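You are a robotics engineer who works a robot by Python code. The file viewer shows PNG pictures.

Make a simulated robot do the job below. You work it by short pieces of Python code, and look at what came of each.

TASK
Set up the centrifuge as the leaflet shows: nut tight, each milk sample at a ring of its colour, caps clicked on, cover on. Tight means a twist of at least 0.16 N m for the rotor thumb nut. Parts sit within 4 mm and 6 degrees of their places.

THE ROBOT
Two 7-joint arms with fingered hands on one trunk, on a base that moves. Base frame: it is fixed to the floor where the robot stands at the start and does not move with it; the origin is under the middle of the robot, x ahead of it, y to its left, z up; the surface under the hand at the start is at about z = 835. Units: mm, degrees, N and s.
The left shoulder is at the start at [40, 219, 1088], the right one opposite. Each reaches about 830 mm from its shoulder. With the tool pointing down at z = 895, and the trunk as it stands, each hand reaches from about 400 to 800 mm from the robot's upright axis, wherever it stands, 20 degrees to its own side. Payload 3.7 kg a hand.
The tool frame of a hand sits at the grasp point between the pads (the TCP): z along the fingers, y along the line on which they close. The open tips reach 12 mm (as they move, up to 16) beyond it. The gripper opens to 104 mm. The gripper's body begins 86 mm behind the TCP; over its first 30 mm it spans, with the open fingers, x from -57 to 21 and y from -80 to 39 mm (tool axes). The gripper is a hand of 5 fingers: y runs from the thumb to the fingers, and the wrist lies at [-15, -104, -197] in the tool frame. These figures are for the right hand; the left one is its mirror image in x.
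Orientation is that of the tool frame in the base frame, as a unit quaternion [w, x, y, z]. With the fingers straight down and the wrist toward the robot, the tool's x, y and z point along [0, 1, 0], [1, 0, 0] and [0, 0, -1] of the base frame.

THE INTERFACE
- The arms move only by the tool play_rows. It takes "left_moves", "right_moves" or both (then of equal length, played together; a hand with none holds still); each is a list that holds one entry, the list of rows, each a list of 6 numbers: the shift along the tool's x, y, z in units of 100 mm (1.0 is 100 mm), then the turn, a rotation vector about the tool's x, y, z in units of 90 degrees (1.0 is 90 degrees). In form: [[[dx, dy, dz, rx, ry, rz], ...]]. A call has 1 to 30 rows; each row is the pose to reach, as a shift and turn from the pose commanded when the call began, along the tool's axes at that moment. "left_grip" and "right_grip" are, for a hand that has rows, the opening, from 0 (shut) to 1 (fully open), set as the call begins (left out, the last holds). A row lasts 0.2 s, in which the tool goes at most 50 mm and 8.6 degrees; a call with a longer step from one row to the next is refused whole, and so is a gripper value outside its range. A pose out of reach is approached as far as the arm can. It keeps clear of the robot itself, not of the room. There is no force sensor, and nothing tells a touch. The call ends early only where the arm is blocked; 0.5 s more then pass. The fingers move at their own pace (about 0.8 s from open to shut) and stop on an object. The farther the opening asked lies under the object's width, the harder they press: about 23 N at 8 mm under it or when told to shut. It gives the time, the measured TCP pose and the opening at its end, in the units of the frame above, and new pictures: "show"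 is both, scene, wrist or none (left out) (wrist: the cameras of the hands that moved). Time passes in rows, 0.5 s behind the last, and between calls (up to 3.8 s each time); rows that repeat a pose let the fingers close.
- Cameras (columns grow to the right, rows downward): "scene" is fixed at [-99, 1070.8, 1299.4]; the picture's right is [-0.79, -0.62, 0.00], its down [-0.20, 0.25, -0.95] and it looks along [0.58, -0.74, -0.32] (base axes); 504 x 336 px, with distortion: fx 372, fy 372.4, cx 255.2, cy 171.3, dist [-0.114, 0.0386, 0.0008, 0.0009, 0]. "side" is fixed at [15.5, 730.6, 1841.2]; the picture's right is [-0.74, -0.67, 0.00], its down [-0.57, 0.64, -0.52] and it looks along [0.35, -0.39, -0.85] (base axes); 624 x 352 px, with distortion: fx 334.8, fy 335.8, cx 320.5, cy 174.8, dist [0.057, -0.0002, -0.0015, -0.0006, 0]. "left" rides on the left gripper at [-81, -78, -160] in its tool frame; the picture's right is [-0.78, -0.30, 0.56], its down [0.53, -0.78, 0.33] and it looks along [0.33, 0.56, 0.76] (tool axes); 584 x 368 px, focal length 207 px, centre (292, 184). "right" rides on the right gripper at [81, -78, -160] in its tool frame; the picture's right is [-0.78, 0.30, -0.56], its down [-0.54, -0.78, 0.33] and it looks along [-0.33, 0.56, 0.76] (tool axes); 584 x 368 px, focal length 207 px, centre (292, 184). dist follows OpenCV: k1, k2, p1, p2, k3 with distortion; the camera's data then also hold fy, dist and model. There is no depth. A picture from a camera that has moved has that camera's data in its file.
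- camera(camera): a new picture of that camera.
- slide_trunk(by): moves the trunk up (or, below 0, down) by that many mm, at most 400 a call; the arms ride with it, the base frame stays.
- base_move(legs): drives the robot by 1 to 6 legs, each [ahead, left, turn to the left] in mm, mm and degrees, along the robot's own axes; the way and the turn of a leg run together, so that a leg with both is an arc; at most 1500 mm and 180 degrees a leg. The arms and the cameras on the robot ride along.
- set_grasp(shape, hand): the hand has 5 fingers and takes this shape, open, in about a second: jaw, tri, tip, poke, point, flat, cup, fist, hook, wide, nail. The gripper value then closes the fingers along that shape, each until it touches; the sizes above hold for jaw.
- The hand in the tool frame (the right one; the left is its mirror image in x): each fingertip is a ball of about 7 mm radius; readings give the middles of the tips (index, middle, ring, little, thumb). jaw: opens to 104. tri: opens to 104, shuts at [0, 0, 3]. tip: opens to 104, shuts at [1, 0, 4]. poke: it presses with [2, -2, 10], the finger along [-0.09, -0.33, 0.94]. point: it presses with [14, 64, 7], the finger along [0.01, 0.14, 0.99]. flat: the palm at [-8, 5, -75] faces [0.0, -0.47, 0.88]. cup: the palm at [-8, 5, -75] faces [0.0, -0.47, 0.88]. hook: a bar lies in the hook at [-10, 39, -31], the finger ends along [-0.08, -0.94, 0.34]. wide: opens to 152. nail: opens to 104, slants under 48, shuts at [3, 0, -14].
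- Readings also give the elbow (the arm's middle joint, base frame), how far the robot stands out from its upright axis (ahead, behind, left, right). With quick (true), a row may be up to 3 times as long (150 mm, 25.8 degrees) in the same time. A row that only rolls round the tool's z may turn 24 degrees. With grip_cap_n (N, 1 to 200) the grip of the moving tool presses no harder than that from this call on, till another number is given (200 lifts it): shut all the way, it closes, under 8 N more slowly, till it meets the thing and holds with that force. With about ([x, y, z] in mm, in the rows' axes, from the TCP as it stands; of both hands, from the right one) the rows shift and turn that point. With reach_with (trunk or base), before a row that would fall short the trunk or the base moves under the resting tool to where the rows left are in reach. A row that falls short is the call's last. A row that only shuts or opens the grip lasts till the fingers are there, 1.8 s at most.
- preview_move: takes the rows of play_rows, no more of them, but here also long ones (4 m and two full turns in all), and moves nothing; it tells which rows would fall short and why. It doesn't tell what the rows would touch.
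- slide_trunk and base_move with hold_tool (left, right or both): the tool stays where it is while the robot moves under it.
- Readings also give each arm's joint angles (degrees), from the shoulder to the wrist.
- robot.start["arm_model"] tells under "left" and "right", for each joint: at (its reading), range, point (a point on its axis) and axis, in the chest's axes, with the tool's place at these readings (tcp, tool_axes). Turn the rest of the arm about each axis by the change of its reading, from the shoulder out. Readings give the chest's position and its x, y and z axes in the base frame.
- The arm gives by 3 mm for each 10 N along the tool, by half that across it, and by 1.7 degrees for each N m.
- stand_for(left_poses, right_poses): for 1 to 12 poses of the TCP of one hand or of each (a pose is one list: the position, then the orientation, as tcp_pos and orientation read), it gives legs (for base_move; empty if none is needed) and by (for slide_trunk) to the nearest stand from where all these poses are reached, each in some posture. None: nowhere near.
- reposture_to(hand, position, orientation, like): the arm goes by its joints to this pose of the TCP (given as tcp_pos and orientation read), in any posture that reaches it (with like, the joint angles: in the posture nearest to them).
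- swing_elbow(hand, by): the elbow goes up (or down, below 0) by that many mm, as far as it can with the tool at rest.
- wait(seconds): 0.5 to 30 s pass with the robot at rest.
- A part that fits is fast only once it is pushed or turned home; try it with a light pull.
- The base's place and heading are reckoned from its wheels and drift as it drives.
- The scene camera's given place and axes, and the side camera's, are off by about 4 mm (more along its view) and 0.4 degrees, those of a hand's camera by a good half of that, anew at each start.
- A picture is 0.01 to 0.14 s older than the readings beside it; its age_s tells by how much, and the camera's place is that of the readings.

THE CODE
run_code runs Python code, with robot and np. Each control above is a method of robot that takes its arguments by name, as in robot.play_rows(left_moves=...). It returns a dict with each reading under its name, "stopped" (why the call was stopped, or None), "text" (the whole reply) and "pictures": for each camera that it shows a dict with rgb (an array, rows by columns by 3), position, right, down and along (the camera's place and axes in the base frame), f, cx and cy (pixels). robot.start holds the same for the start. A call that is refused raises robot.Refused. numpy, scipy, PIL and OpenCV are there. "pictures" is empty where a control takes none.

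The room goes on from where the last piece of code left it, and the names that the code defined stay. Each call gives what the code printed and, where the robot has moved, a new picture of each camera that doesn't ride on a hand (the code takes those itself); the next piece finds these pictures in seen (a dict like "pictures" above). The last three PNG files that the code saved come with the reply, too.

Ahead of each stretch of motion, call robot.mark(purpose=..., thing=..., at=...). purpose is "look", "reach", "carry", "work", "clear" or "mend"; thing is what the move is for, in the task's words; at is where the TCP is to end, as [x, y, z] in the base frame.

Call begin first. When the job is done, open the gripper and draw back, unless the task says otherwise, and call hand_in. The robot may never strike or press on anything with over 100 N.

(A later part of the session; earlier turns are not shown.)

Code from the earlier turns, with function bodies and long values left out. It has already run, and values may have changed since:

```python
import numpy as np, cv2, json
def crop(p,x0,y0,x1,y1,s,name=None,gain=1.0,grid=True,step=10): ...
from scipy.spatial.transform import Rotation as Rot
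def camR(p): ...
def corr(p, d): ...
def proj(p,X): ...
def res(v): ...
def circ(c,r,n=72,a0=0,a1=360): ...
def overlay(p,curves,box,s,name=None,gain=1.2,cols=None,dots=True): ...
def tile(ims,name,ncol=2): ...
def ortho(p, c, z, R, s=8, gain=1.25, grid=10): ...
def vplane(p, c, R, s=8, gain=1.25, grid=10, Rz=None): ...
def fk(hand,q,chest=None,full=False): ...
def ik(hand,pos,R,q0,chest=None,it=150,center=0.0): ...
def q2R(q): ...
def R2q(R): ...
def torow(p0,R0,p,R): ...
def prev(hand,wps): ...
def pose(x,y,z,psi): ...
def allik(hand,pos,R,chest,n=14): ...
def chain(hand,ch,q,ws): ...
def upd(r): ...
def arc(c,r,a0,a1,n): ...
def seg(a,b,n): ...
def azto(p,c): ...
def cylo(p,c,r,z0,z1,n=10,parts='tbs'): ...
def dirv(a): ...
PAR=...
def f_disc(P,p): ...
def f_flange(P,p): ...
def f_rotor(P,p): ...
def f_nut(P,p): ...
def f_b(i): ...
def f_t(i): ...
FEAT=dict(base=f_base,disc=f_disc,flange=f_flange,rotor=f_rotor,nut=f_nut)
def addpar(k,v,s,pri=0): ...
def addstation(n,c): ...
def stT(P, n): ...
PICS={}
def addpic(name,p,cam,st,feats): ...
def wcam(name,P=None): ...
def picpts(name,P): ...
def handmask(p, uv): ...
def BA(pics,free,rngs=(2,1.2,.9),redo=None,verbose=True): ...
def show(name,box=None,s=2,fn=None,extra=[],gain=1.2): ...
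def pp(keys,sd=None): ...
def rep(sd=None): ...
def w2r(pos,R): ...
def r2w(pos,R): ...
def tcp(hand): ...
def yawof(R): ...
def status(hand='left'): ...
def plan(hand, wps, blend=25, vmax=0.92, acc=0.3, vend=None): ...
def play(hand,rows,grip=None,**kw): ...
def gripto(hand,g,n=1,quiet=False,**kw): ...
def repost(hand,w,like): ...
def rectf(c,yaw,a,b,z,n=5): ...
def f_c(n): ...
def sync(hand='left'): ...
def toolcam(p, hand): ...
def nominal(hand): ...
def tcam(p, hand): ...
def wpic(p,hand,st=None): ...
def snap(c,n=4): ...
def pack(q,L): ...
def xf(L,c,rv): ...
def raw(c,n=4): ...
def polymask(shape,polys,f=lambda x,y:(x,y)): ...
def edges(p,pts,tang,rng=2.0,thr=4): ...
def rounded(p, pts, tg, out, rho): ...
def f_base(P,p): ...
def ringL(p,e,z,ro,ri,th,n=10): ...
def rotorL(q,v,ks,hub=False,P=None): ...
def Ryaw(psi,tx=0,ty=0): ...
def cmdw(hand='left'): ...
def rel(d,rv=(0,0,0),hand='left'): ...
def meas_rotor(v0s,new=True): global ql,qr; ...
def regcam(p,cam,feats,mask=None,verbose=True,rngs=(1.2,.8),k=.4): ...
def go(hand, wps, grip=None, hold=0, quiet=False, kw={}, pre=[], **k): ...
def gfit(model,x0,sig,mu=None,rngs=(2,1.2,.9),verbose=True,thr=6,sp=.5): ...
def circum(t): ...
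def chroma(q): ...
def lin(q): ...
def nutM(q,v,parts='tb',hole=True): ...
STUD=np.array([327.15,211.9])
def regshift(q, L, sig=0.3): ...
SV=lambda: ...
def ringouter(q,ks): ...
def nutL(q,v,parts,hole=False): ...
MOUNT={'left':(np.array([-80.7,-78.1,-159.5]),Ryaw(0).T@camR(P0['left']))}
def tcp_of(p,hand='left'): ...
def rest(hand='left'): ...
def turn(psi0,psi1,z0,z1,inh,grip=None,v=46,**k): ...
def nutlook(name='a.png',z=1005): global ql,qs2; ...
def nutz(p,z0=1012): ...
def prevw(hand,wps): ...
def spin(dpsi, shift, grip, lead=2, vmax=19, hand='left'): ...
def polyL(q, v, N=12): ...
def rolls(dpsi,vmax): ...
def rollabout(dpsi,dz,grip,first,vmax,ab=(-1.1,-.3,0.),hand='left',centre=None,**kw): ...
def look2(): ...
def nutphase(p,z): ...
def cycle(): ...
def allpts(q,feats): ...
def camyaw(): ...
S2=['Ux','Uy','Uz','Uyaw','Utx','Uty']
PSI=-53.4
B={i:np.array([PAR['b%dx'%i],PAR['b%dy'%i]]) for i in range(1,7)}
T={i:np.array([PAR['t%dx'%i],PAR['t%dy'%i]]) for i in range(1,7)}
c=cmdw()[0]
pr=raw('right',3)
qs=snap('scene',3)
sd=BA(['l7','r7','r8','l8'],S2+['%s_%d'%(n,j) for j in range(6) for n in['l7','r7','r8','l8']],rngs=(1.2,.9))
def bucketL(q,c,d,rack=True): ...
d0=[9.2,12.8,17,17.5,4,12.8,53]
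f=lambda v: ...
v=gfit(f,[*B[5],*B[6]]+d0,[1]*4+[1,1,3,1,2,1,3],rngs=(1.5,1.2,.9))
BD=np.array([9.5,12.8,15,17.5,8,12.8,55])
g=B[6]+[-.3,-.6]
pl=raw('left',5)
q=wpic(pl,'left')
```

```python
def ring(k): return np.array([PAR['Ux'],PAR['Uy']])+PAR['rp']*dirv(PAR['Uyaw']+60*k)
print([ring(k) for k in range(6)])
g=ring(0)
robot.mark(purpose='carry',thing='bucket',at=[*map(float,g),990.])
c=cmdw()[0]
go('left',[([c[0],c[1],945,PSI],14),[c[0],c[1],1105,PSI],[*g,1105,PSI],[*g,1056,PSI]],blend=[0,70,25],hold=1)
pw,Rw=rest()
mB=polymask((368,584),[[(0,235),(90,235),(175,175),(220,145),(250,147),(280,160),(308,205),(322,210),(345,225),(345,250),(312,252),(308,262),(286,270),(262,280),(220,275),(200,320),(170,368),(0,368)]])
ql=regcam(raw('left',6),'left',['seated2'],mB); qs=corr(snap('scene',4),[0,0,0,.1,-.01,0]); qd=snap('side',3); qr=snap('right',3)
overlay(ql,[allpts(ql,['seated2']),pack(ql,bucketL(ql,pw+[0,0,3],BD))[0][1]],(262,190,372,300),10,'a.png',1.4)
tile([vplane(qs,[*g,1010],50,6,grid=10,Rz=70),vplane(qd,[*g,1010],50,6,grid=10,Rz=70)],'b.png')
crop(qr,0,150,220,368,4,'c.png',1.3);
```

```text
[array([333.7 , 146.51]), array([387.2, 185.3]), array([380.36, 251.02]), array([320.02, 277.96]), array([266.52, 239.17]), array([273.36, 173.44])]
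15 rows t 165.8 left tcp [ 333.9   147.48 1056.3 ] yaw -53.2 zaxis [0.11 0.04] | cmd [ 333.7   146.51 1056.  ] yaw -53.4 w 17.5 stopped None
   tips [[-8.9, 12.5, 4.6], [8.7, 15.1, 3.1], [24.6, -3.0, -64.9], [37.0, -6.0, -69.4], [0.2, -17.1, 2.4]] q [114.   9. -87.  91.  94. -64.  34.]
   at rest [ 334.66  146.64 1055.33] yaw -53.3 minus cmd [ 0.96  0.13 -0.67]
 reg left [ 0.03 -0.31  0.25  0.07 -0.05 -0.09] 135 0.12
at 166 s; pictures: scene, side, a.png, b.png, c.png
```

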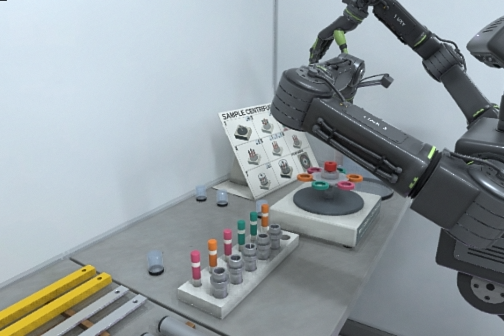

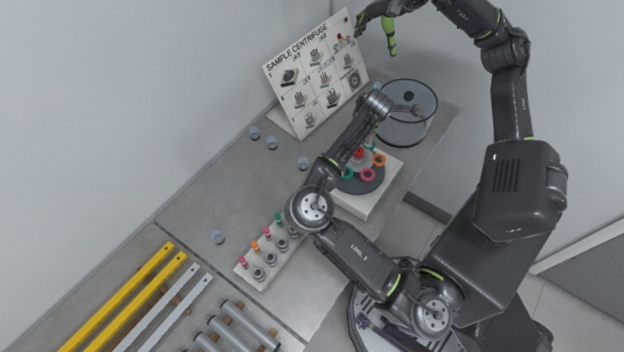

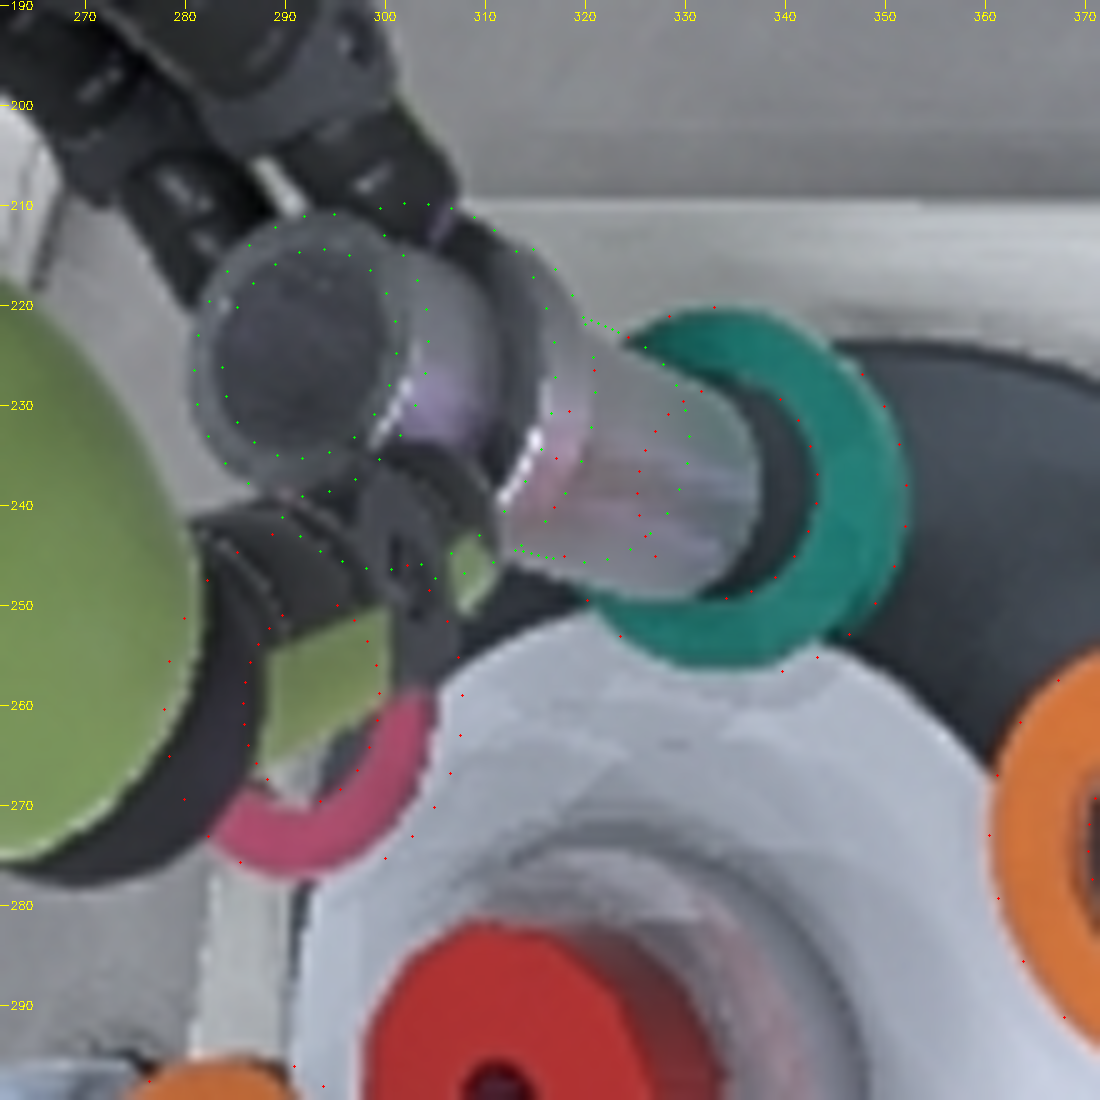

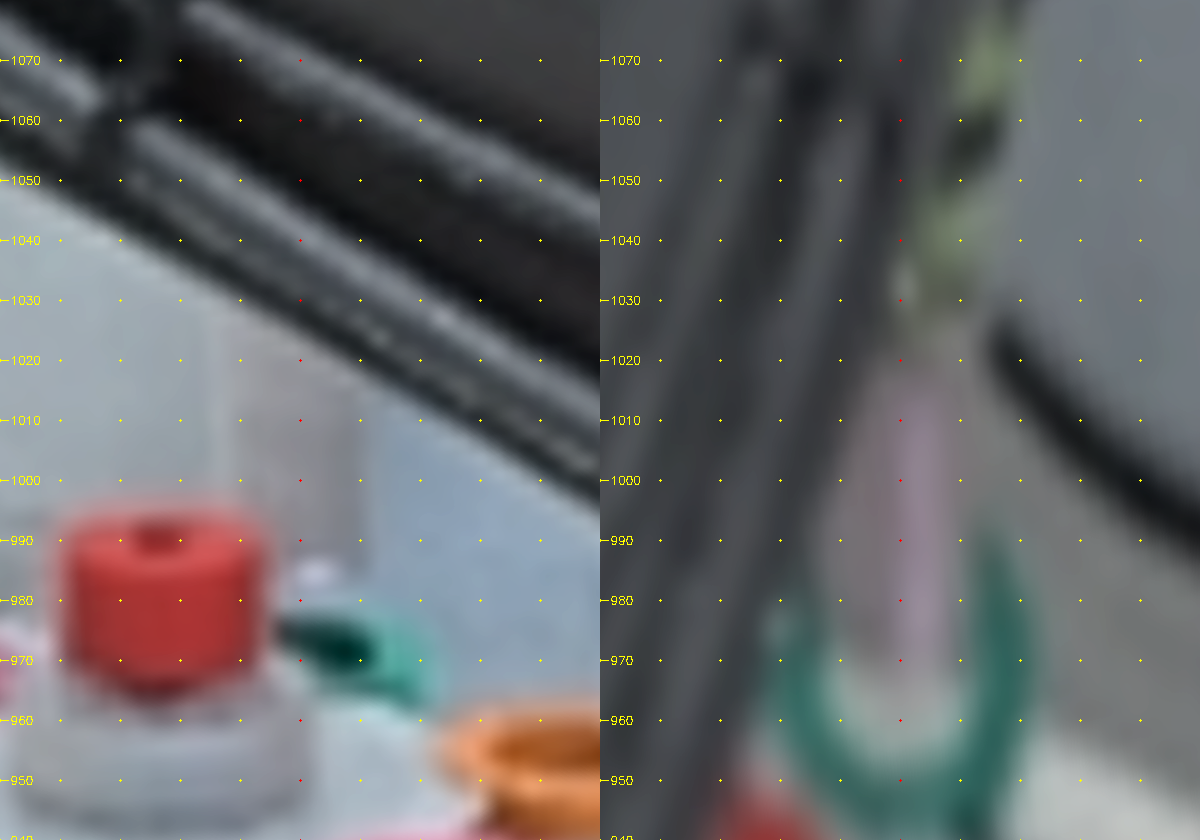

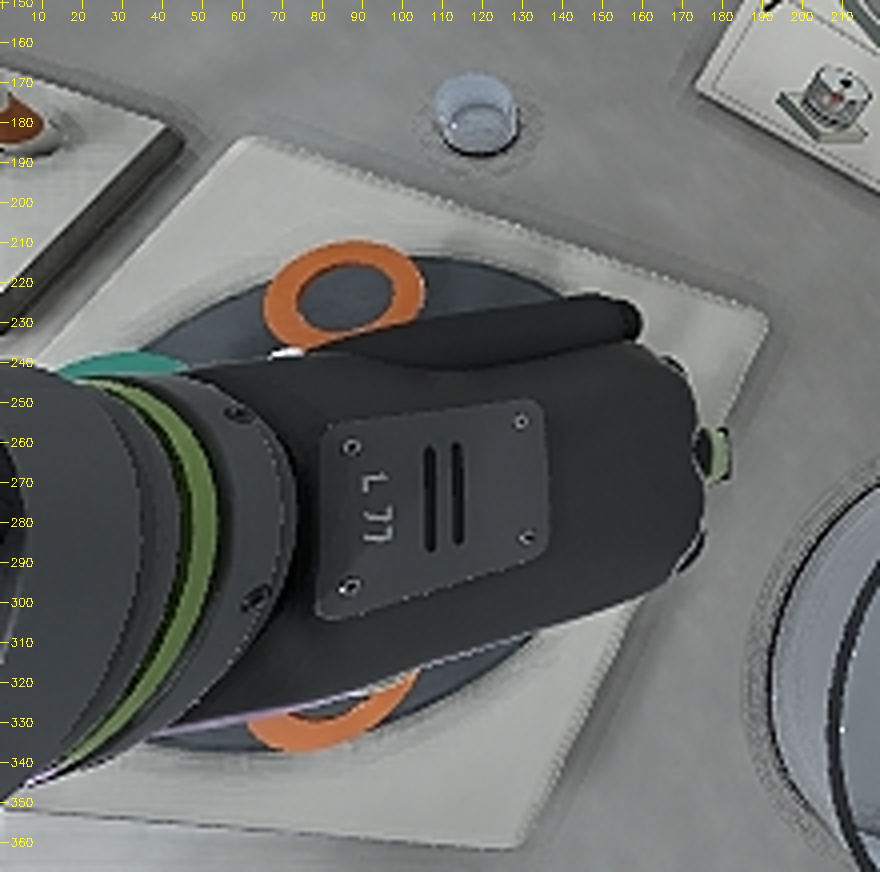

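```python
def heldB(q,v,L,parts='all'):
    # v: top x,y,z, bottom x,y
    top=np.array(v[:3]); dxy=np.array(v[3:5])-top[:2]
    rv=np.degrees([dxy[1]/L,-dxy[0]/L,0]); qq=dict(position=Rot.from_rotvec(-np.radians(rv)).apply(q['position']-top))
    ri,rn,zc,rc,tc,rb,zr=BD; o=[]
    if parts=='all':
        az,_=azto(qq,[0,0])
        o+=[arc([0,0,0],ri,0,360,20)]+[arc([0,0,0],rn,az+150,az+260,8)]+[arc([0,0,-zc-tc],rc,az-70,az-30,5),arc([0,0,-zc],rc,az-95,az-10,8)]
        o+=cylo(qq,[0,0],rb,-L+2,-42,16,'s')+cylo(qq,[0,0],rb-.3,-L+.5,0,16,'b')
    else: o+=cylo(qq,[0,0],rb,-L+6,-L+40,16,'s')
    return pack(q,xf(o,top,rv))
qlh=dict(ql);qlh['mask']=polymask((368,584),[[(283,241),(297,235),(306,234),(312,242),(311,248),(305,262),(283,270)]])
for L0,sL in((74,.1),(74,3)):
    v=gfit(lambda v:heldB(qlh,v,v[5]),[*pw[:2],pw[2]+3.2,*pw[:2],L0],[2,2,.7,3,3,sL],rngs=(2,1.2,.9))
    print('   ring',ring(0),'tcp',pw)
v2=gfit(lambda v:heldB(qlh,v,v[5])+heldB(qs,v,v[5],'s'),v,[2,2,.7,3,3,3],rngs=(1.2,.9))
tile([overlay(ql,[heldB(ql,v,v[5])[0][1]],(275,205,355,265),9,None,1.4),overlay(qs,[heldB(qs,v,v[5],'s')[0][1],circ([v[3],v[4],v[2]-v[5]],12.8,24),circ([*ring(0),970],13.5,24)],(322,148,352,178),18,None,1.3)],'a.png')
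```

```text
gfit [ 335.53  146.41 1058.82  332.86  148.95   74.  ] ± [0.47 0.16 0.59 0.32 0.17 0.1 ] n 60 good 54 med 0.15
   ring [333.7  146.51] tcp [ 334.66  146.64 1055.33]
 gfit [ 335.52  146.42 1058.84  332.61  148.95   73.46] ± [0.47 0.16 0.59 0.89 0.18 1.84] n 60 good 55 med 0.15
   ring [333.7  146.51] tcp [ 334.66  146.64 1055.33]
 gfit [ 335.28  146.44 1059.17  331.94  149.02   72.31] ± [0.45 0.16 0.56 0.73 0.17 1.57] n 73 good 56 med 0.17
at 166 s; pictures: a.png
```

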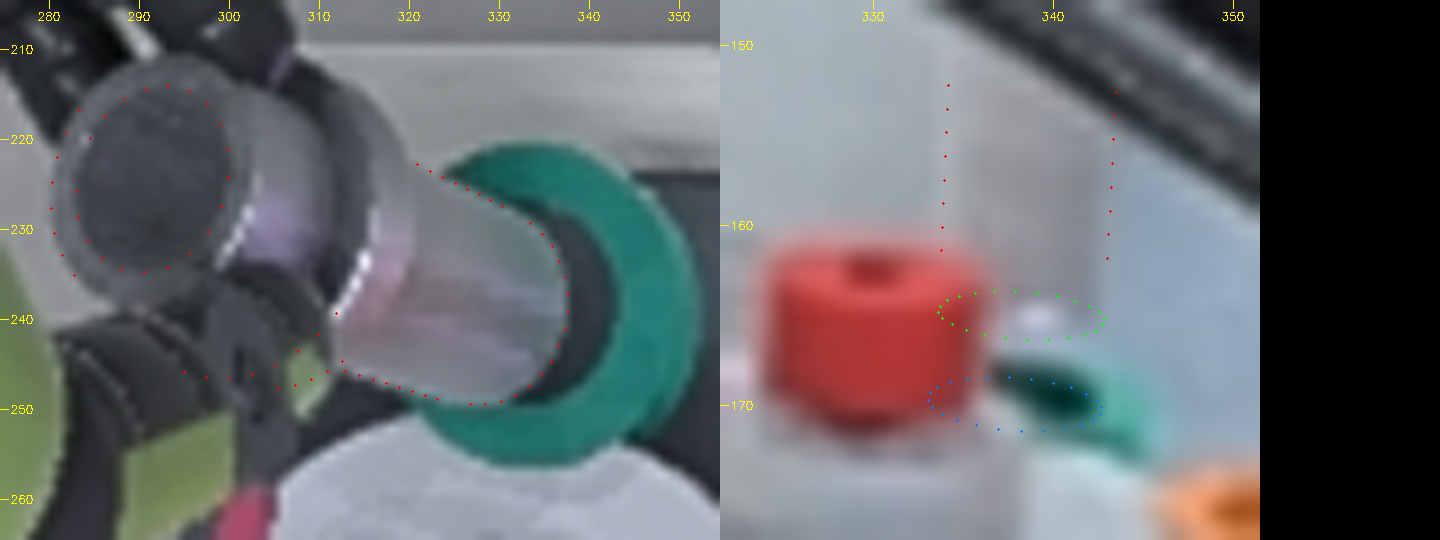

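```python
def correction(top,bot,pw,target):
    a=np.array(bot)-top; a=a/np.linalg.norm(a); rv=np.degrees(np.cross(a,[0,0,-1.])); R=Rot.from_rotvec(np.radians(rv)).as_matrix()
    nb=pw+R@(np.array(bot)-pw); return np.r_[np.array(target)-nb[:2],0],rv
BL=75
v=gfit(lambda v:heldB(qlh,v,BL),v[:5],[2,2,.7,3,3],rngs=(1.2,.9))
d,rv=correction(v[:3],[v[3],v[4],v[2]-BL],pw,ring(0)); print(d,rv)
go('left',[(rel(d+[0,0,-6],rv),6),(rel(d+[0,0,-11.5],rv),4)],acc=.12,blend=3)
def measB(k,show=True,L=None):
    global ql,qlh,pw,Rw
    L=L or BL
    pl=raw('left',5); pw,Rw=tcp_of(pl); ql=regcam(pl,'left',['seated2'],mB); qlh=dict(ql);qlh['mask']=polymask((368,584),[[(283,241),(297,235),(306,234),(312,242),(311,248),(305,262),(283,270)]])
    best=None
    for o in ([0,0,0],[0,-3,0],[-2,-3,0],[2,-3,0],[0,-6,0],[0,2,0]):
        b=pw+Rw@(np.array(o)+[0,0,L-3.])
        v=gfit(lambda v:heldB(qlh,v,L),[*pw[:2],pw[2]+3.2,*b[:2]],[2,2,.7,4,4],rngs=(2,1.2,.9),verbose=False)
        if best is None or gfit.score>best[0]: best=(gfit.score,v)
    v=best[1]; print('   bucket top',v[:3],'foot',v[3:5],'z %.1f'%(v[2]-L),'foot-ring',v[3:5]-ring(k),'score',best[0],'tcp-cmd',pw-cmdw()[0])
    if show: overlay(ql,[heldB(ql,v,L)[0][1],circ([*ring(k),PAR['Uz']],PAR['ri'],30)],(275,205,360,265),12,'a.png',1.4)
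    return v
v=measB(0)
qs=corr(snap('scene',4),[0,0,0,.1,-.01,0]);overlay(qs,[heldB(qs,v,BL,'s')[0][1],circ([v[3],v[4],v[2]-BL],12.8,24),circ([*ring(0),970],13.5,24)],(322,148,352,178),18,'b.png',1.3);
```

```text
gfit [ 335.41  146.4  1058.99  333.24  148.93] ± [0.46 0.16 0.59 0.33 0.18] n 60 good 54 med 0.15
[-1.6  -0.02  0.  ] [-1.93 -1.65 -0.  ]
4 rows t 166.9 left tcp [ 331.6   147.18 1045.1 ] yaw -53.2 zaxis [ 1.41 -1.7 ] | cmd [ 332.11  146.49 1044.5 ] yaw -53.4 w 17.5 stopped None
   tips [[-8.9, 12.5, 4.6], [8.7, 15.1, 3.1], [24.6, -3.0, -64.9], [37.0, -6.0, -69.4], [0.2, -17.1, 2.4]] q [113.  10. -88.  94.  90. -61.  38.]
 reg left [-0.17 -0.39  0.07  0.09 -0.07  0.03] 70 0.27
   bucket top [ 333.51  147.47 1046.04] foot [333.8  147.56] z 971.0 foot-ring [0.1  1.05] score 53 tcp-cmd [ 0.19  1.13 -1.96]
at 167 s; pictures: scene, side, a.png, b.png
```

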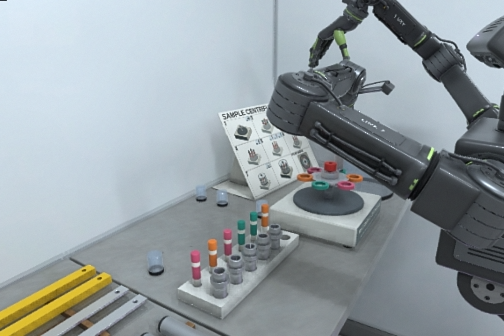

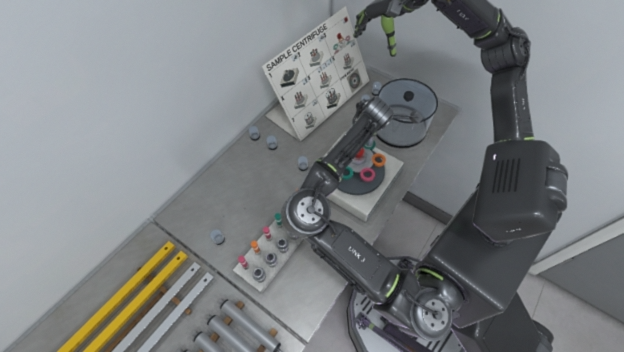

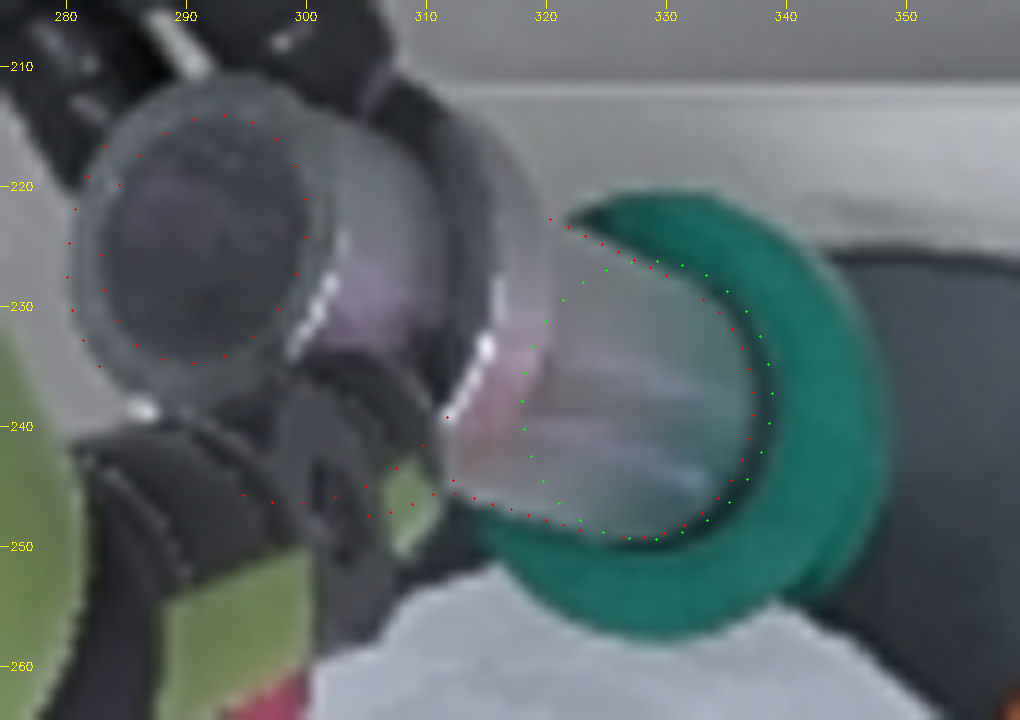

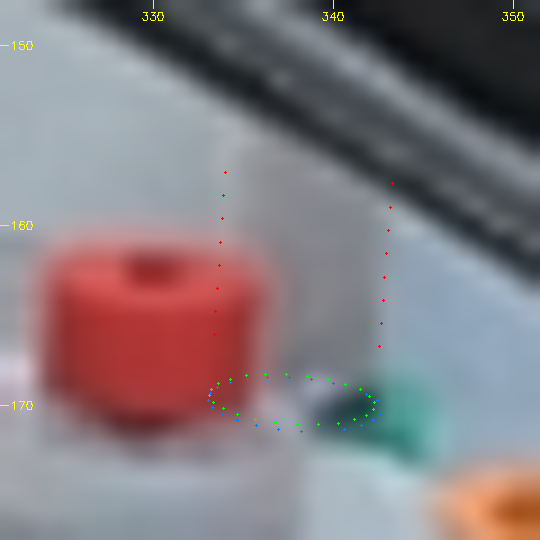

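```python
def regcam(p,cam,feats,mask=None,verbose=True,rngs=(2.5,1.5,1,.8),S_=(.8,.8,.8,.15,.15,.15),extra=None):
    q=wpic(p,cam); q['mask']=mask; S_=np.array(S_)
    def mk(d):
        qq=corr(q,d); qq['position0']=q['position0']; return qq
    d=np.zeros(6)
    for rg in rngs:
        qq=mk(d); (_,pts,tg),=pack(qq,[x for f in feats for x in FEAT[f](PAR,qq)]); e,n,ok=edges(qq,pts,tg,rg,thr=8)
        for it in range(3):
            f=lambda d:((proj(mk(d),pts)-e)*n).sum(1)[ok]
            r0=f(d); J=np.stack([(f(d+1e-3*np.eye(6)[j])-r0)/1e-3 for j in range(6)],1); w=1/(1+(r0/(.3*max(1,rg)))**2)/.5**2
            d=d-np.linalg.solve(J.T@(J*w[:,None])+np.diag(1/S_**2),J.T@(w*r0)+d/S_**2)
    if verbose: print('   reg',cam,d,len(r0),np.round(np.median(np.abs(r0)),2))
    return mk(d)
def tcp_from_world(q,hand='left'):
    # undo the mount correction, then the mount
    d=np.array([PAR[hand+str(j)] for j in range(6)]); R=camR(q)@Rot.from_rotvec(np.radians(d[3:])).as_matrix().T
    pos=q['position']-R@d[:3]; mp,mR_=MOUNT[hand]; Rt=R@mR_.T; return pos-Rt@mp,Rt
mTh=polymask((368,584),[[(283,241),(297,235),(306,234),(312,242),(311,248),(305,262),(283,270)]])
def measB(k,show='a.png',L=None,feats=['seated2','base']):
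    global ql,qlh,pw,Rw
    L=L or BL
    pl=raw('left',5); ql=regcam(pl,'left',feats,mB); pw,Rw=tcp_from_world(ql); qlh=dict(ql);qlh['mask']=mTh
    best=None
    for o in ([0,0,0],[0,-3,0],[-2,-3,0],[2,-3,0],[0,-6,0],[0,2,0]):
        b=pw+Rw@(np.array(o)+[0,0,L-3.])
        v=gfit(lambda v:heldB(qlh,v,L),[*pw[:2],pw[2]+3.2,*b[:2]],[2,2,.7,4,4],rngs=(2,1.2,.9),verbose=False)
        if best is None or gfit.score>best[0]: best=(gfit.score,v)
    v=best[1]; print('   bucket top',v[:3],'foot',v[3:5],'z %.1f'%(v[2]-L),'foot-ring',v[3:5]-ring(k),'score',best[0],'tcp-cmd',pw-cmdw()[0])
    if show: overlay(ql,[heldB(ql,v,L)[0][1],allpts(ql,['seated2'])],(275,205,360,265),12,show,1.4)
    return v
v=measB(0); overlay(ql,[allpts(ql,['seated2','base'])],(230,130,530,368),4,'b.png');
```

```text
reg left [-1.16 -1.4  -0.48  0.11 -0.07 -0.16] 137 0.12
   bucket top [ 333.63  146.87 1047.62] foot [333.94 146.76] z 972.6 foot-ring [0.23 0.25] score 55 tcp-cmd [ 0.98 -0.09 -0.29]
at 167 s; pictures: a.png, b.png
```

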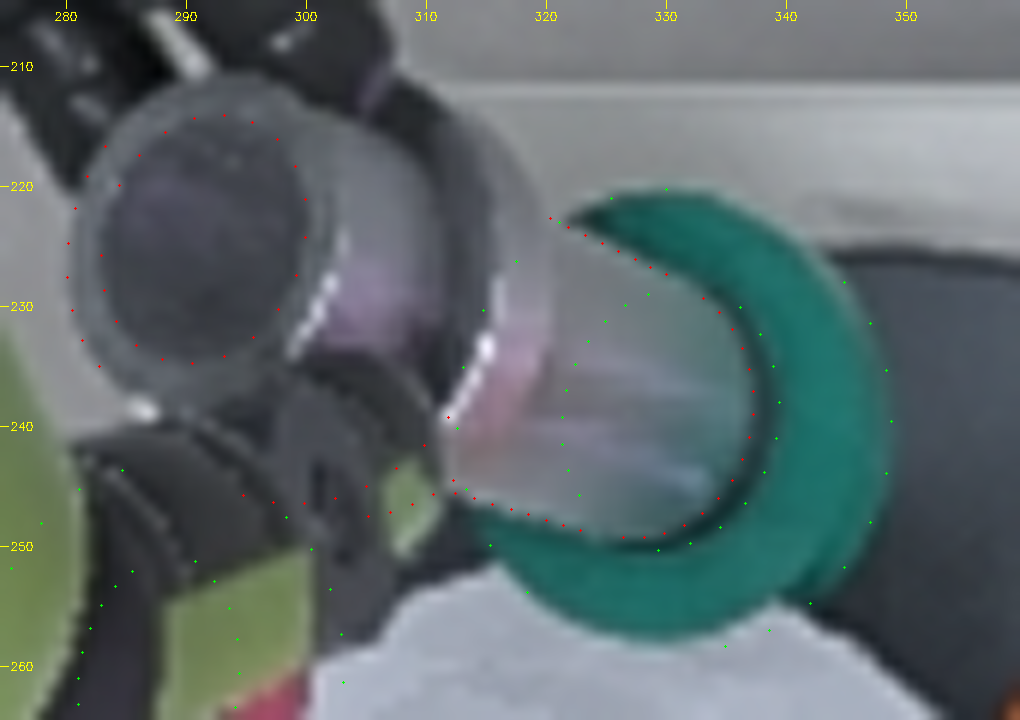

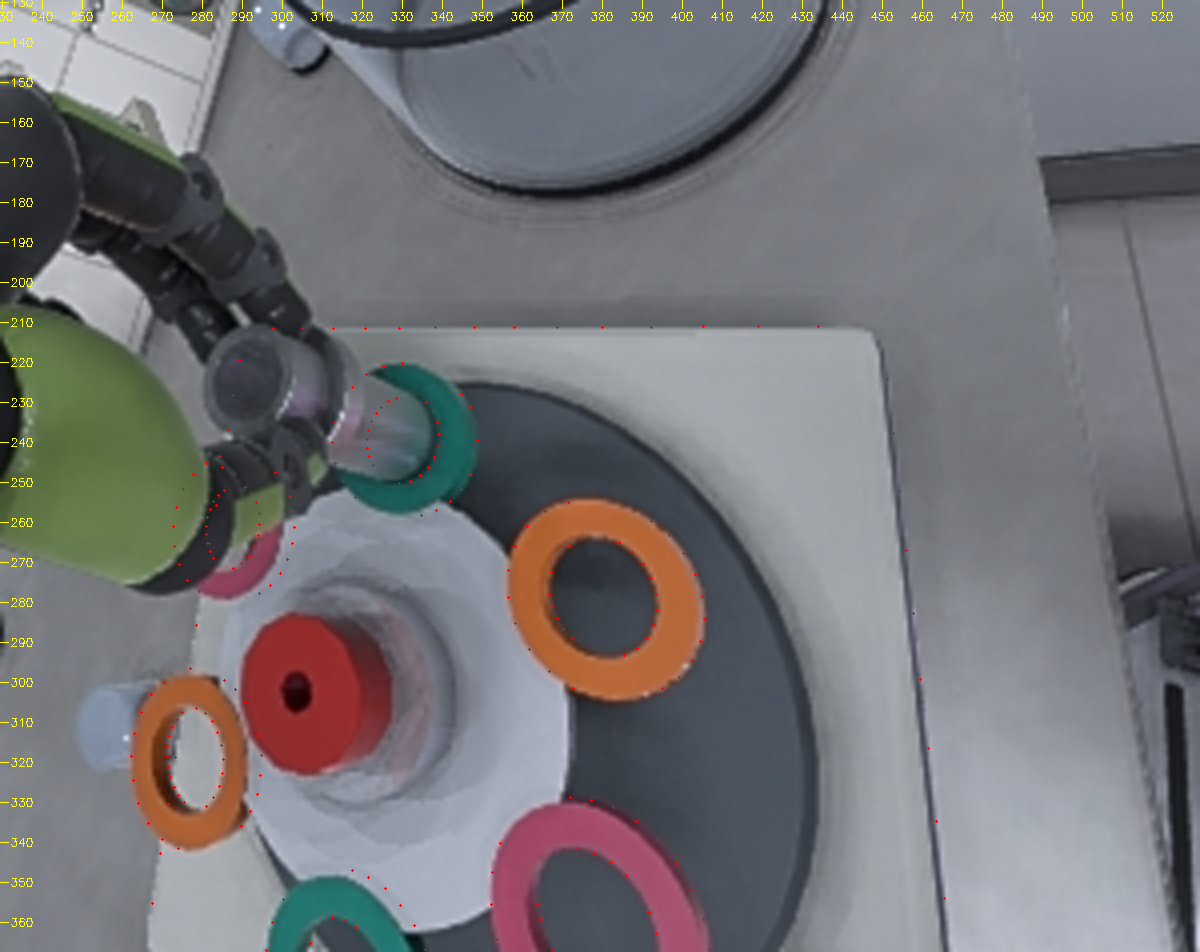

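```python
go('left',[(rel([-.2,-.25,-12]),5)],acc=.12)
lag=tcp('left')[0][2]-cmdw()[0][2]
pl=raw('left',3); ql=regcam(pl,'left',['seated2','base'],mB); pw,Rw=tcp_from_world(ql); print(pw-cmdw()[0])
ims=[crop(ql,270,200,360,270,7,None,1.4)]
if lag<1.6:
    c=cmdw()[0]
    go('left',[(rel([0,0,996-c[2]]),14),(rel([0,0,989.5-c[2]]),4)],acc=.15,blend=0)
    pl=raw('left',4); ql=regcam(pl,'left',['seated2','base'],mB); pw,Rw=tcp_from_world(ql); print(pw-cmdw()[0])
    ims+=[crop(ql,270,200,360,270,7,None,1.4)]
tile(ims,'a.png')
```

```text
3 rows t 167.8 left tcp [ 332.3   146.58 1032.2 ] yaw -53.2 zaxis [ 1.41 -1.7 ] | cmd [ 331.91  146.24 1032.5 ] yaw -53.4 w 17.5 stopped None
   tips [[-8.9, 12.5, 4.6], [8.7, 15.1, 3.1], [24.6, -3.0, -64.9], [37.0, -6.0, -69.4], [0.2, -17.1, 2.4]] q [112.  10. -89.  95.  88. -60.  39.]
   reg left [-0.55 -0.65  0.33  0.11  0.04 -0.06] 124 0.1
[ 1.04 -1.06  0.3 ]
6 rows t 169.3 left tcp [330.4  147.08 990.5 ] yaw -53.3 zaxis [ 1.44 -1.81] | cmd [331.91 146.24 989.5 ] yaw -53.4 w 17.8 stopped None
   tips [[-8.9, 12.5, 4.6], [8.7, 15.1, 3.1], [24.6, -3.0, -64.9], [37.0, -6.0, -69.4], [0.2, -17.1, 2.4]] q [109.  11. -93.  98.  83. -57.  42.]
   reg left [ 0.53 -0.95  0.31  0.13  0.14 -0.17] 99 0.1
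[ 1.46 -0.46  0.36]
at 169 s; pictures: scene, side, a.png
```

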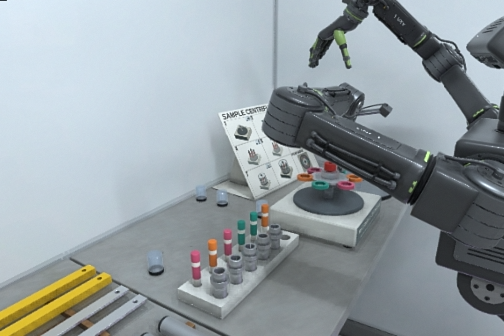

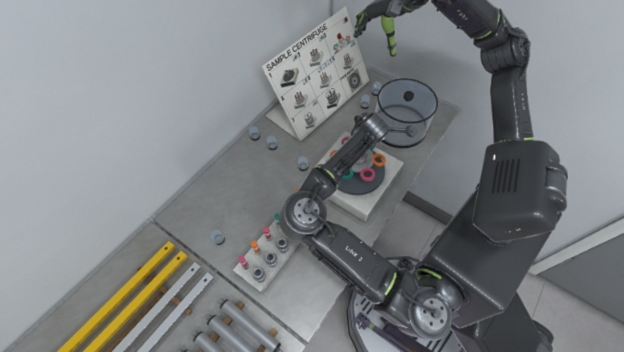

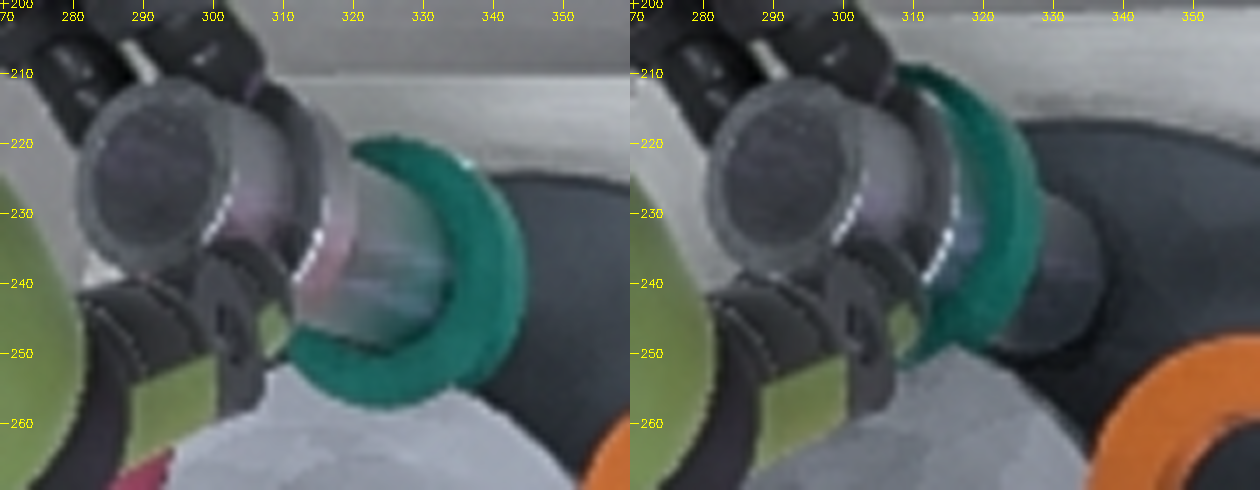

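```python
TILT=Rot.from_rotvec(np.radians([-1.9,-1.6,0])).as_matrix()
def pickB(i,zc=1042,psi=PSI):
    robot.mark(purpose='reach',thing='bucket',at=[*map(float,B[i]),911.])
    c,R=cmdw(); g=B[i]+[-.3,-.6]
    go('left',[[c[0],c[1],zc,R],[*g,zc,psi],[*g,935,psi],([*g,911,psi],13)],grip=.34,pre=[[0,0,-.7],[0,0,0]],blend=[22,55,0])
    gripto('left',0.0,1)
def carryB(k,zc,psi=PSI,off=(-1.7,0)):
    g=ring(k); robot.mark(purpose='carry',thing='bucket',at=[*map(float,g),990.])
    c,R=cmdw(); R1=TILT@Ryaw(psi); g=g+off
    go('left',[([c[0],c[1],940,R],14),[c[0],c[1],zc,R],[*g,zc,R1],[*g,1062,R1],([*g,1048,R1],8)],blend=[0,70,18,0])
pickB(5)
pl=raw('left',3); a=crop(pl,262,190,362,300,6,None,1.4)
carryB(1,1085)
v=measB(1)
tile([a,crop(snap('side',2),320,120,400,200,8,None,1.3)],'b.png')
```

```text
16 rows t 174.2 left tcp [337.35 450.77 911.7 ] yaw -53.3 zaxis [-0.11 -0.04] | cmd [336.73 451.12 911.  ] yaw -53.4 w 36.3 stopped None
   tips [[-7.7, 25.3, 3.7], [9.1, 24.8, 2.6], [26.0, -7.5, -56.2], [36.0, -9.6, -62.0], [0.4, -25.6, 2.9]] q [ 96.  63. -92. 118.  92. -55.   3.]
t 175.7 left tcp [337.35 450.77 912.  ] yaw -53.3 zaxis [-0.11 -0.04] | cmd [336.73 451.12 911.  ] yaw -53.4 w 18.4 stopped None
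   tips [[-8.6, 15.0, 4.4], [8.9, 14.1, 4.1], [25.5, -7.1, -56.0], [35.7, -8.4, -63.4], [0.3, -19.0, 2.7]] q [ 96.  63. -92. 118.  92. -55.   3.]
15 rows t 179.9 left tcp [ 384.94  184.72 1047.5 ] yaw -53.7 zaxis [ 1.44 -1.82] | cmd [ 385.5  185.3 1048. ] yaw -53.4 w 17.1 stopped None
   tips [[-8.9, 14.0, 4.2], [9.2, 13.7, 4.1], [25.0, -5.3, -64.7], [36.5, -5.0, -71.7], [0.2, -18.1, 2.9]] q [111.  15. -89.  88.  95. -60.  24.]
   reg left [-0.45 -1.11  0.23  0.1   0.07 -0.1 ] 171 0.2
   bucket top [ 384.7   184.35 1051.  ] foot [386.58 182.56] z 976.0 foot-ring [-0.62 -2.74] score 46 tcp-cmd [ 0.96 -1.88 -0.17]
at 180 s; pictures: scene, side, a.png, b.png
```

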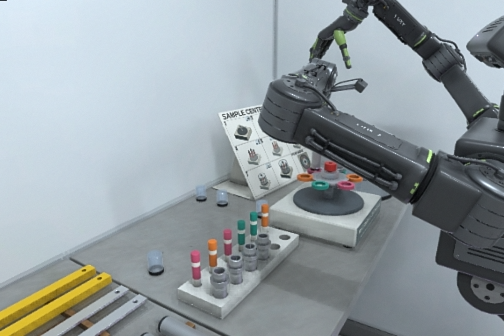

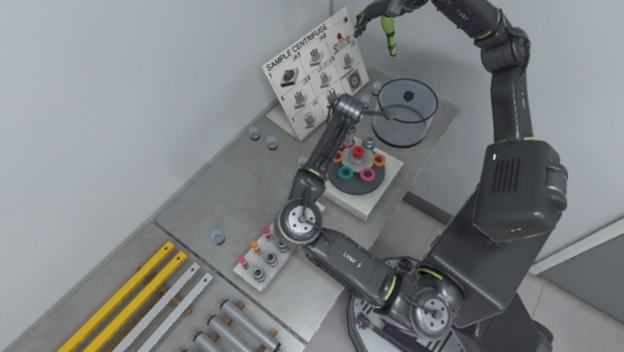

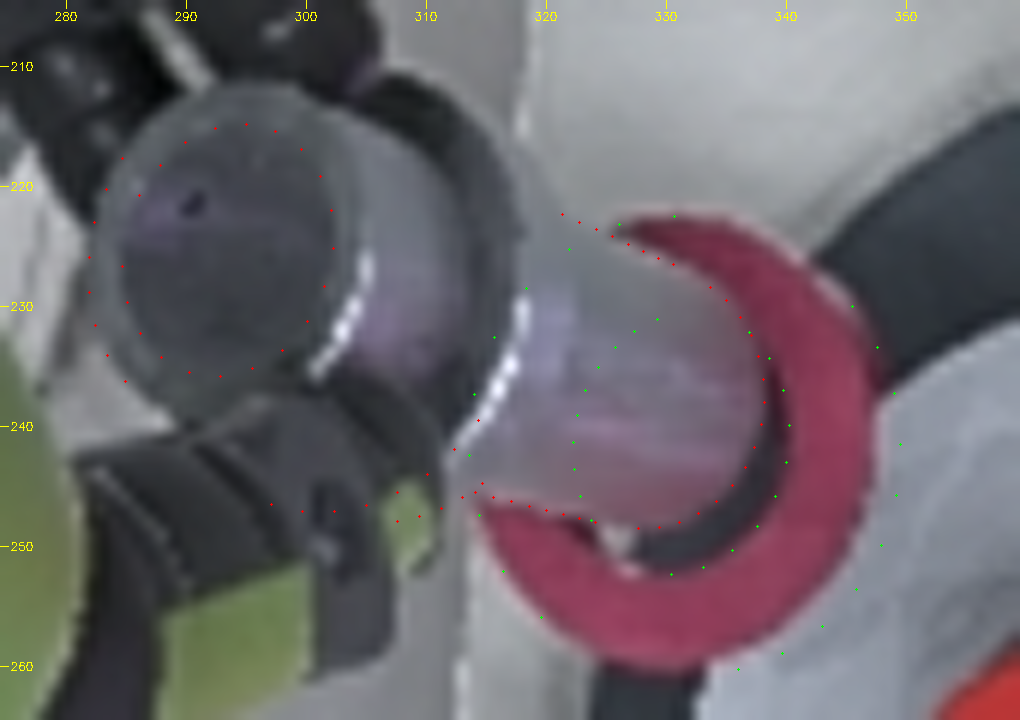

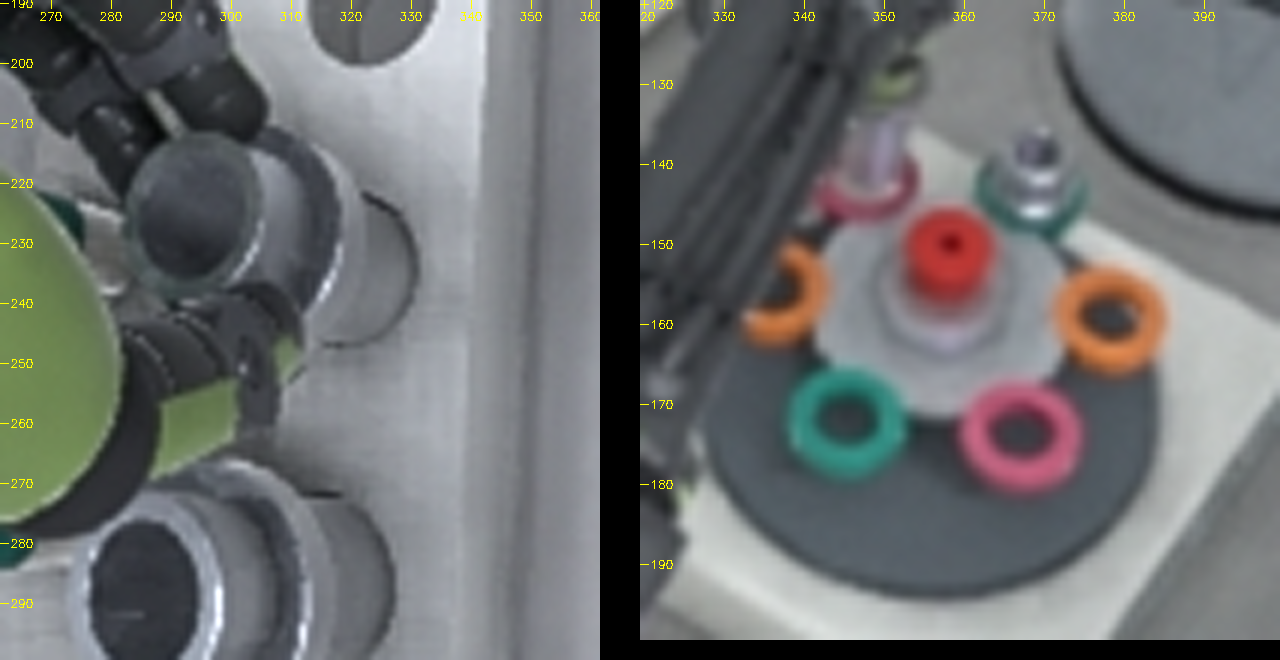

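```python
def insertB(k,v):
    d,rv=correction(v[:3],[v[3],v[4],v[2]-BL],pw,ring(k)); print('   corr',d,rv)
    h=v[2]-BL-970
    go('left',[(rel(d+[0,0,-(h-2.5)],rv),3.5),(rel(d+[0,0,-h-9],rv),4.5)],acc=.12,blend=1.5)
    pl=raw('left',3); q=regcam(pl,'left',['seated2','base'],mB); p2,_=tcp_from_world(q)
    lag=.5*(tcp('left')[0][2]+p2[2])-cmdw()[0][2]; print('   lag %.1f'%lag)
    ims=[crop(q,270,200,360,270,7,None,1.4)]; ok=lag<1.7
    if ok:
        c=cmdw()[0]
        go('left',[(rel([0,0,996-c[2]]),15),(rel([0,0,989.3-c[2]]),5)],acc=.15,blend=0)
        pl=raw('left',3); ims+=[crop(pl,270,200,360,270,7,None,1.4)]
    tile(ims,'ins.png'); return ok
insertB(1,v)
```

```text
corr [2.42 1.02 0.  ] [1.37 1.43 0.  ]
6 rows t 181.4 left tcp [ 387.64  185.22 1033.4 ] yaw -53.2 zaxis [ 0.14 -0.43] | cmd [ 387.92  186.32 1033.  ] yaw -53.4 w 17.1 stopped None
   tips [[-8.9, 14.0, 4.2], [9.2, 13.7, 4.1], [25.0, -5.3, -64.7], [36.5, -5.0, -71.7], [0.2, -18.1, 2.9]] q [110.  14. -90.  86.  95. -61.  24.]
   reg left [ 0.31 -0.27  0.91  0.06  0.08 -0.11] 166 0.19
   lag 0.5
5 rows t 182.8 left tcp [386.34 186.62 990.4 ] yaw -53.2 zaxis [ 0.14 -0.43] | cmd [387.92 186.32 989.3 ] yaw -53.4 w 16.7 stopped None
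   tips [[-8.9, 14.0, 4.2], [9.2, 13.7, 4.1], [25.0, -4.8, -65.1], [36.5, -5.0, -71.7], [0.6, -18.5, 2.7]] q [106.  15. -92.  90.  90. -57.  27.]
at 183 s; pictures: scene, side, ins.png
```

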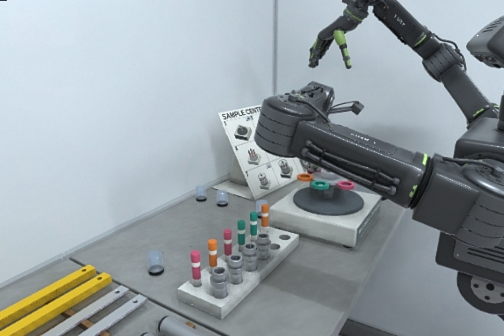

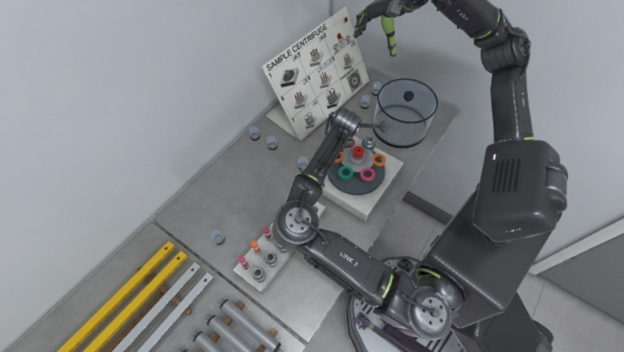

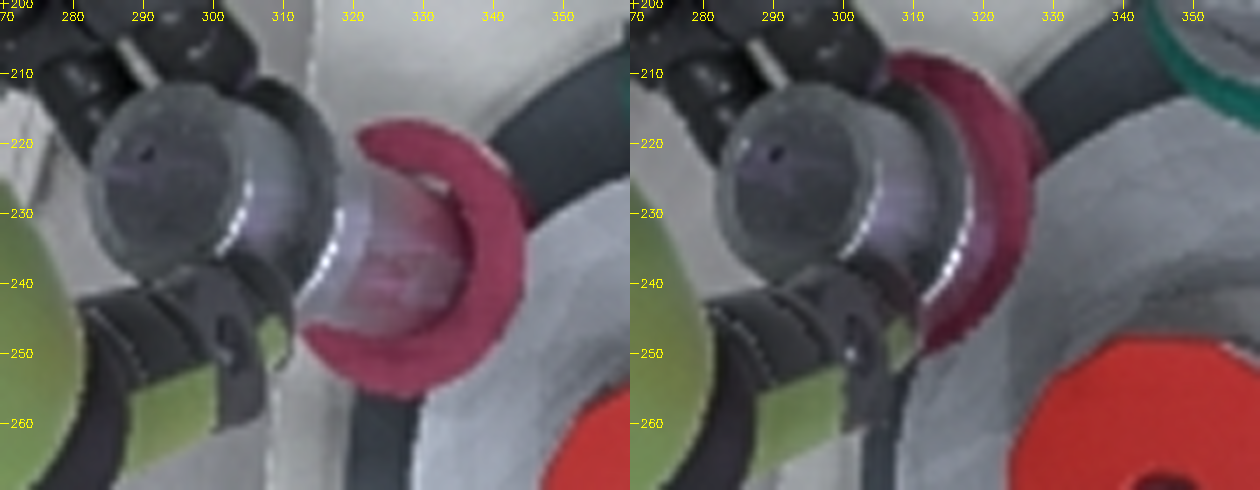

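```python
FILLED=[0,1];TUBED=[];CAPPED=[]
def occluders():
    o=[(STUD,17,986,1008.3),(STUD,24,968,985.6),(STUD,51.5,963,968)]
    for k in FILLED: o+=[(ring(k),17.6,970.3,978),(ring(k),12.9,978,993),(ring(k),12.8,918,962.5)]
    for k in TUBED: o+=[(ring(k),8.6,993,1017)]
    for k in CAPPED: o+=[(ring(k),16.6,978,1024)]
    for k in range(6): o+=[(ring(k),-22,963,970)]
    return o
def visible(q,pts,occ):
    C=q['position']; d=pts-C; vis=np.ones(len(pts),bool)
    for c,r,z0,z1 in occ:
        if r<0:
            r=-r; sel=pts[:,2]<z0-1
        else: sel=np.ones(len(pts),bool)
        t0=(z1-C[2])/d[:,2]; t1=np.minimum((z0-C[2])/d[:,2],1-.8/np.linalg.norm(d,axis=1))
        tc=((c-C[:2])*d[:,:2]).sum(1)/(d[:,:2]**2).sum(1); tc=np.clip(tc,t0,np.maximum(t0,t1))
        dist=np.linalg.norm(C[:2]+tc[:,None]*d[:,:2]-c,axis=1); own=np.abs(np.linalg.norm(pts[:,:2]-c,axis=1)-r)<.7
        vis&=~(sel&(t1>t0)&(dist<r+.8)&~(own&(pts[:,2]>z0-.5)))
    return vis
def regcam(p,cam,feats,mask=None,verbose=True,rngs=(2.5,1.5,1,.8),S_=(.8,.8,.8,.15,.15,.15),occ=True):
    q=wpic(p,cam); q['mask']=mask; S_=np.array(S_)
    def mk(d):
        qq=corr(q,d); qq['position0']=q['position0']; return qq
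    d=np.zeros(6)
    for rg in rngs:
        qq=mk(d); (_,pts,tg),=pack(qq,[x for f in feats for x in FEAT[f](PAR,qq)]); e,n,ok=edges(qq,pts,tg,rg,thr=8)
        if occ: ok&=visible(qq,pts,occluders())
        for it in range(3):
            f=lambda d:((proj(mk(d),pts)-e)*n).sum(1)[ok]
            r0=f(d); J=np.stack([(f(d+1e-3*np.eye(6)[j])-r0)/1e-3 for j in range(6)],1); w=1/(1+(r0/(.3*max(1,rg)))**2)/.5**2
            d=d-np.linalg.solve(J.T@(J*w[:,None])+np.diag(1/S_**2),J.T@(w*r0)+d/S_**2)
    if verbose: print('   reg',cam,d,len(r0),np.round(np.median(np.abs(r0)),2))
    qq=mk(d); qq['used']=pts[ok]; return qq
TILT=np.eye(3)
pickB(4)
carryB(5,1087,off=(0.2,.3))
v=measB(5); overlay(ql,[ql['used']],(230,130,530,368),4,'b.png');
```

```text
16 rows t 187.8 left tcp [331.31 502.08 911.9 ] yaw -53.2 zaxis [ 0.04 -0.11] | cmd [330.75 502.82 911.  ] yaw -53.4 w 37.1 stopped None
   tips [[-8.8, 24.9, 3.9], [9.0, 24.9, 3.2], [25.5, -7.3, -55.7], [36.5, -7.8, -61.9], [-0.1, -26.1, 2.9]] q [ 96.  71. -92. 118.  98. -55.  -8.]
t 189.5 left tcp [331.11 502.08 911.8 ] yaw -53.2 zaxis [ 0.04 -0.11] | cmd [330.75 502.82 911.  ] yaw -53.4 w 17.9 stopped None
   tips [[-7.6, 14.5, 4.1], [9.3, 15.2, 4.8], [25.1, -7.6, -60.5], [36.0, -8.1, -67.6], [-0.1, -17.8, 2.9]] q [ 96.  71. -92. 118.  98. -55.  -8.]
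17 rows t 194.0 left tcp [ 274.73  173.45 1047.8 ] yaw -53.2 zaxis [0.11 0.04] | cmd [ 273.56  173.74 1048.  ] yaw -53.4 w 17.7 stopped None
   tips [[-9.0, 15.5, 4.2], [9.3, 15.2, 4.8], [25.0, -5.1, -64.9], [36.8, -5.5, -70.8], [-0.1, -17.8, 2.9]] q [119.  15. -90. 107.  93. -61.  46.]
   reg left [ 0.41 -0.02 -1.03 -0.02 -0.04 -0.06] 124 0.1
   bucket top [ 275.98  173.07 1050.43] foot [274.91 175.24] z 975.4 foot-ring [1.55 1.8 ] score 46 tcp-cmd [ 2.19 -0.54 -1.05]
at 194 s; pictures: scene, side, a.png, b.png
```

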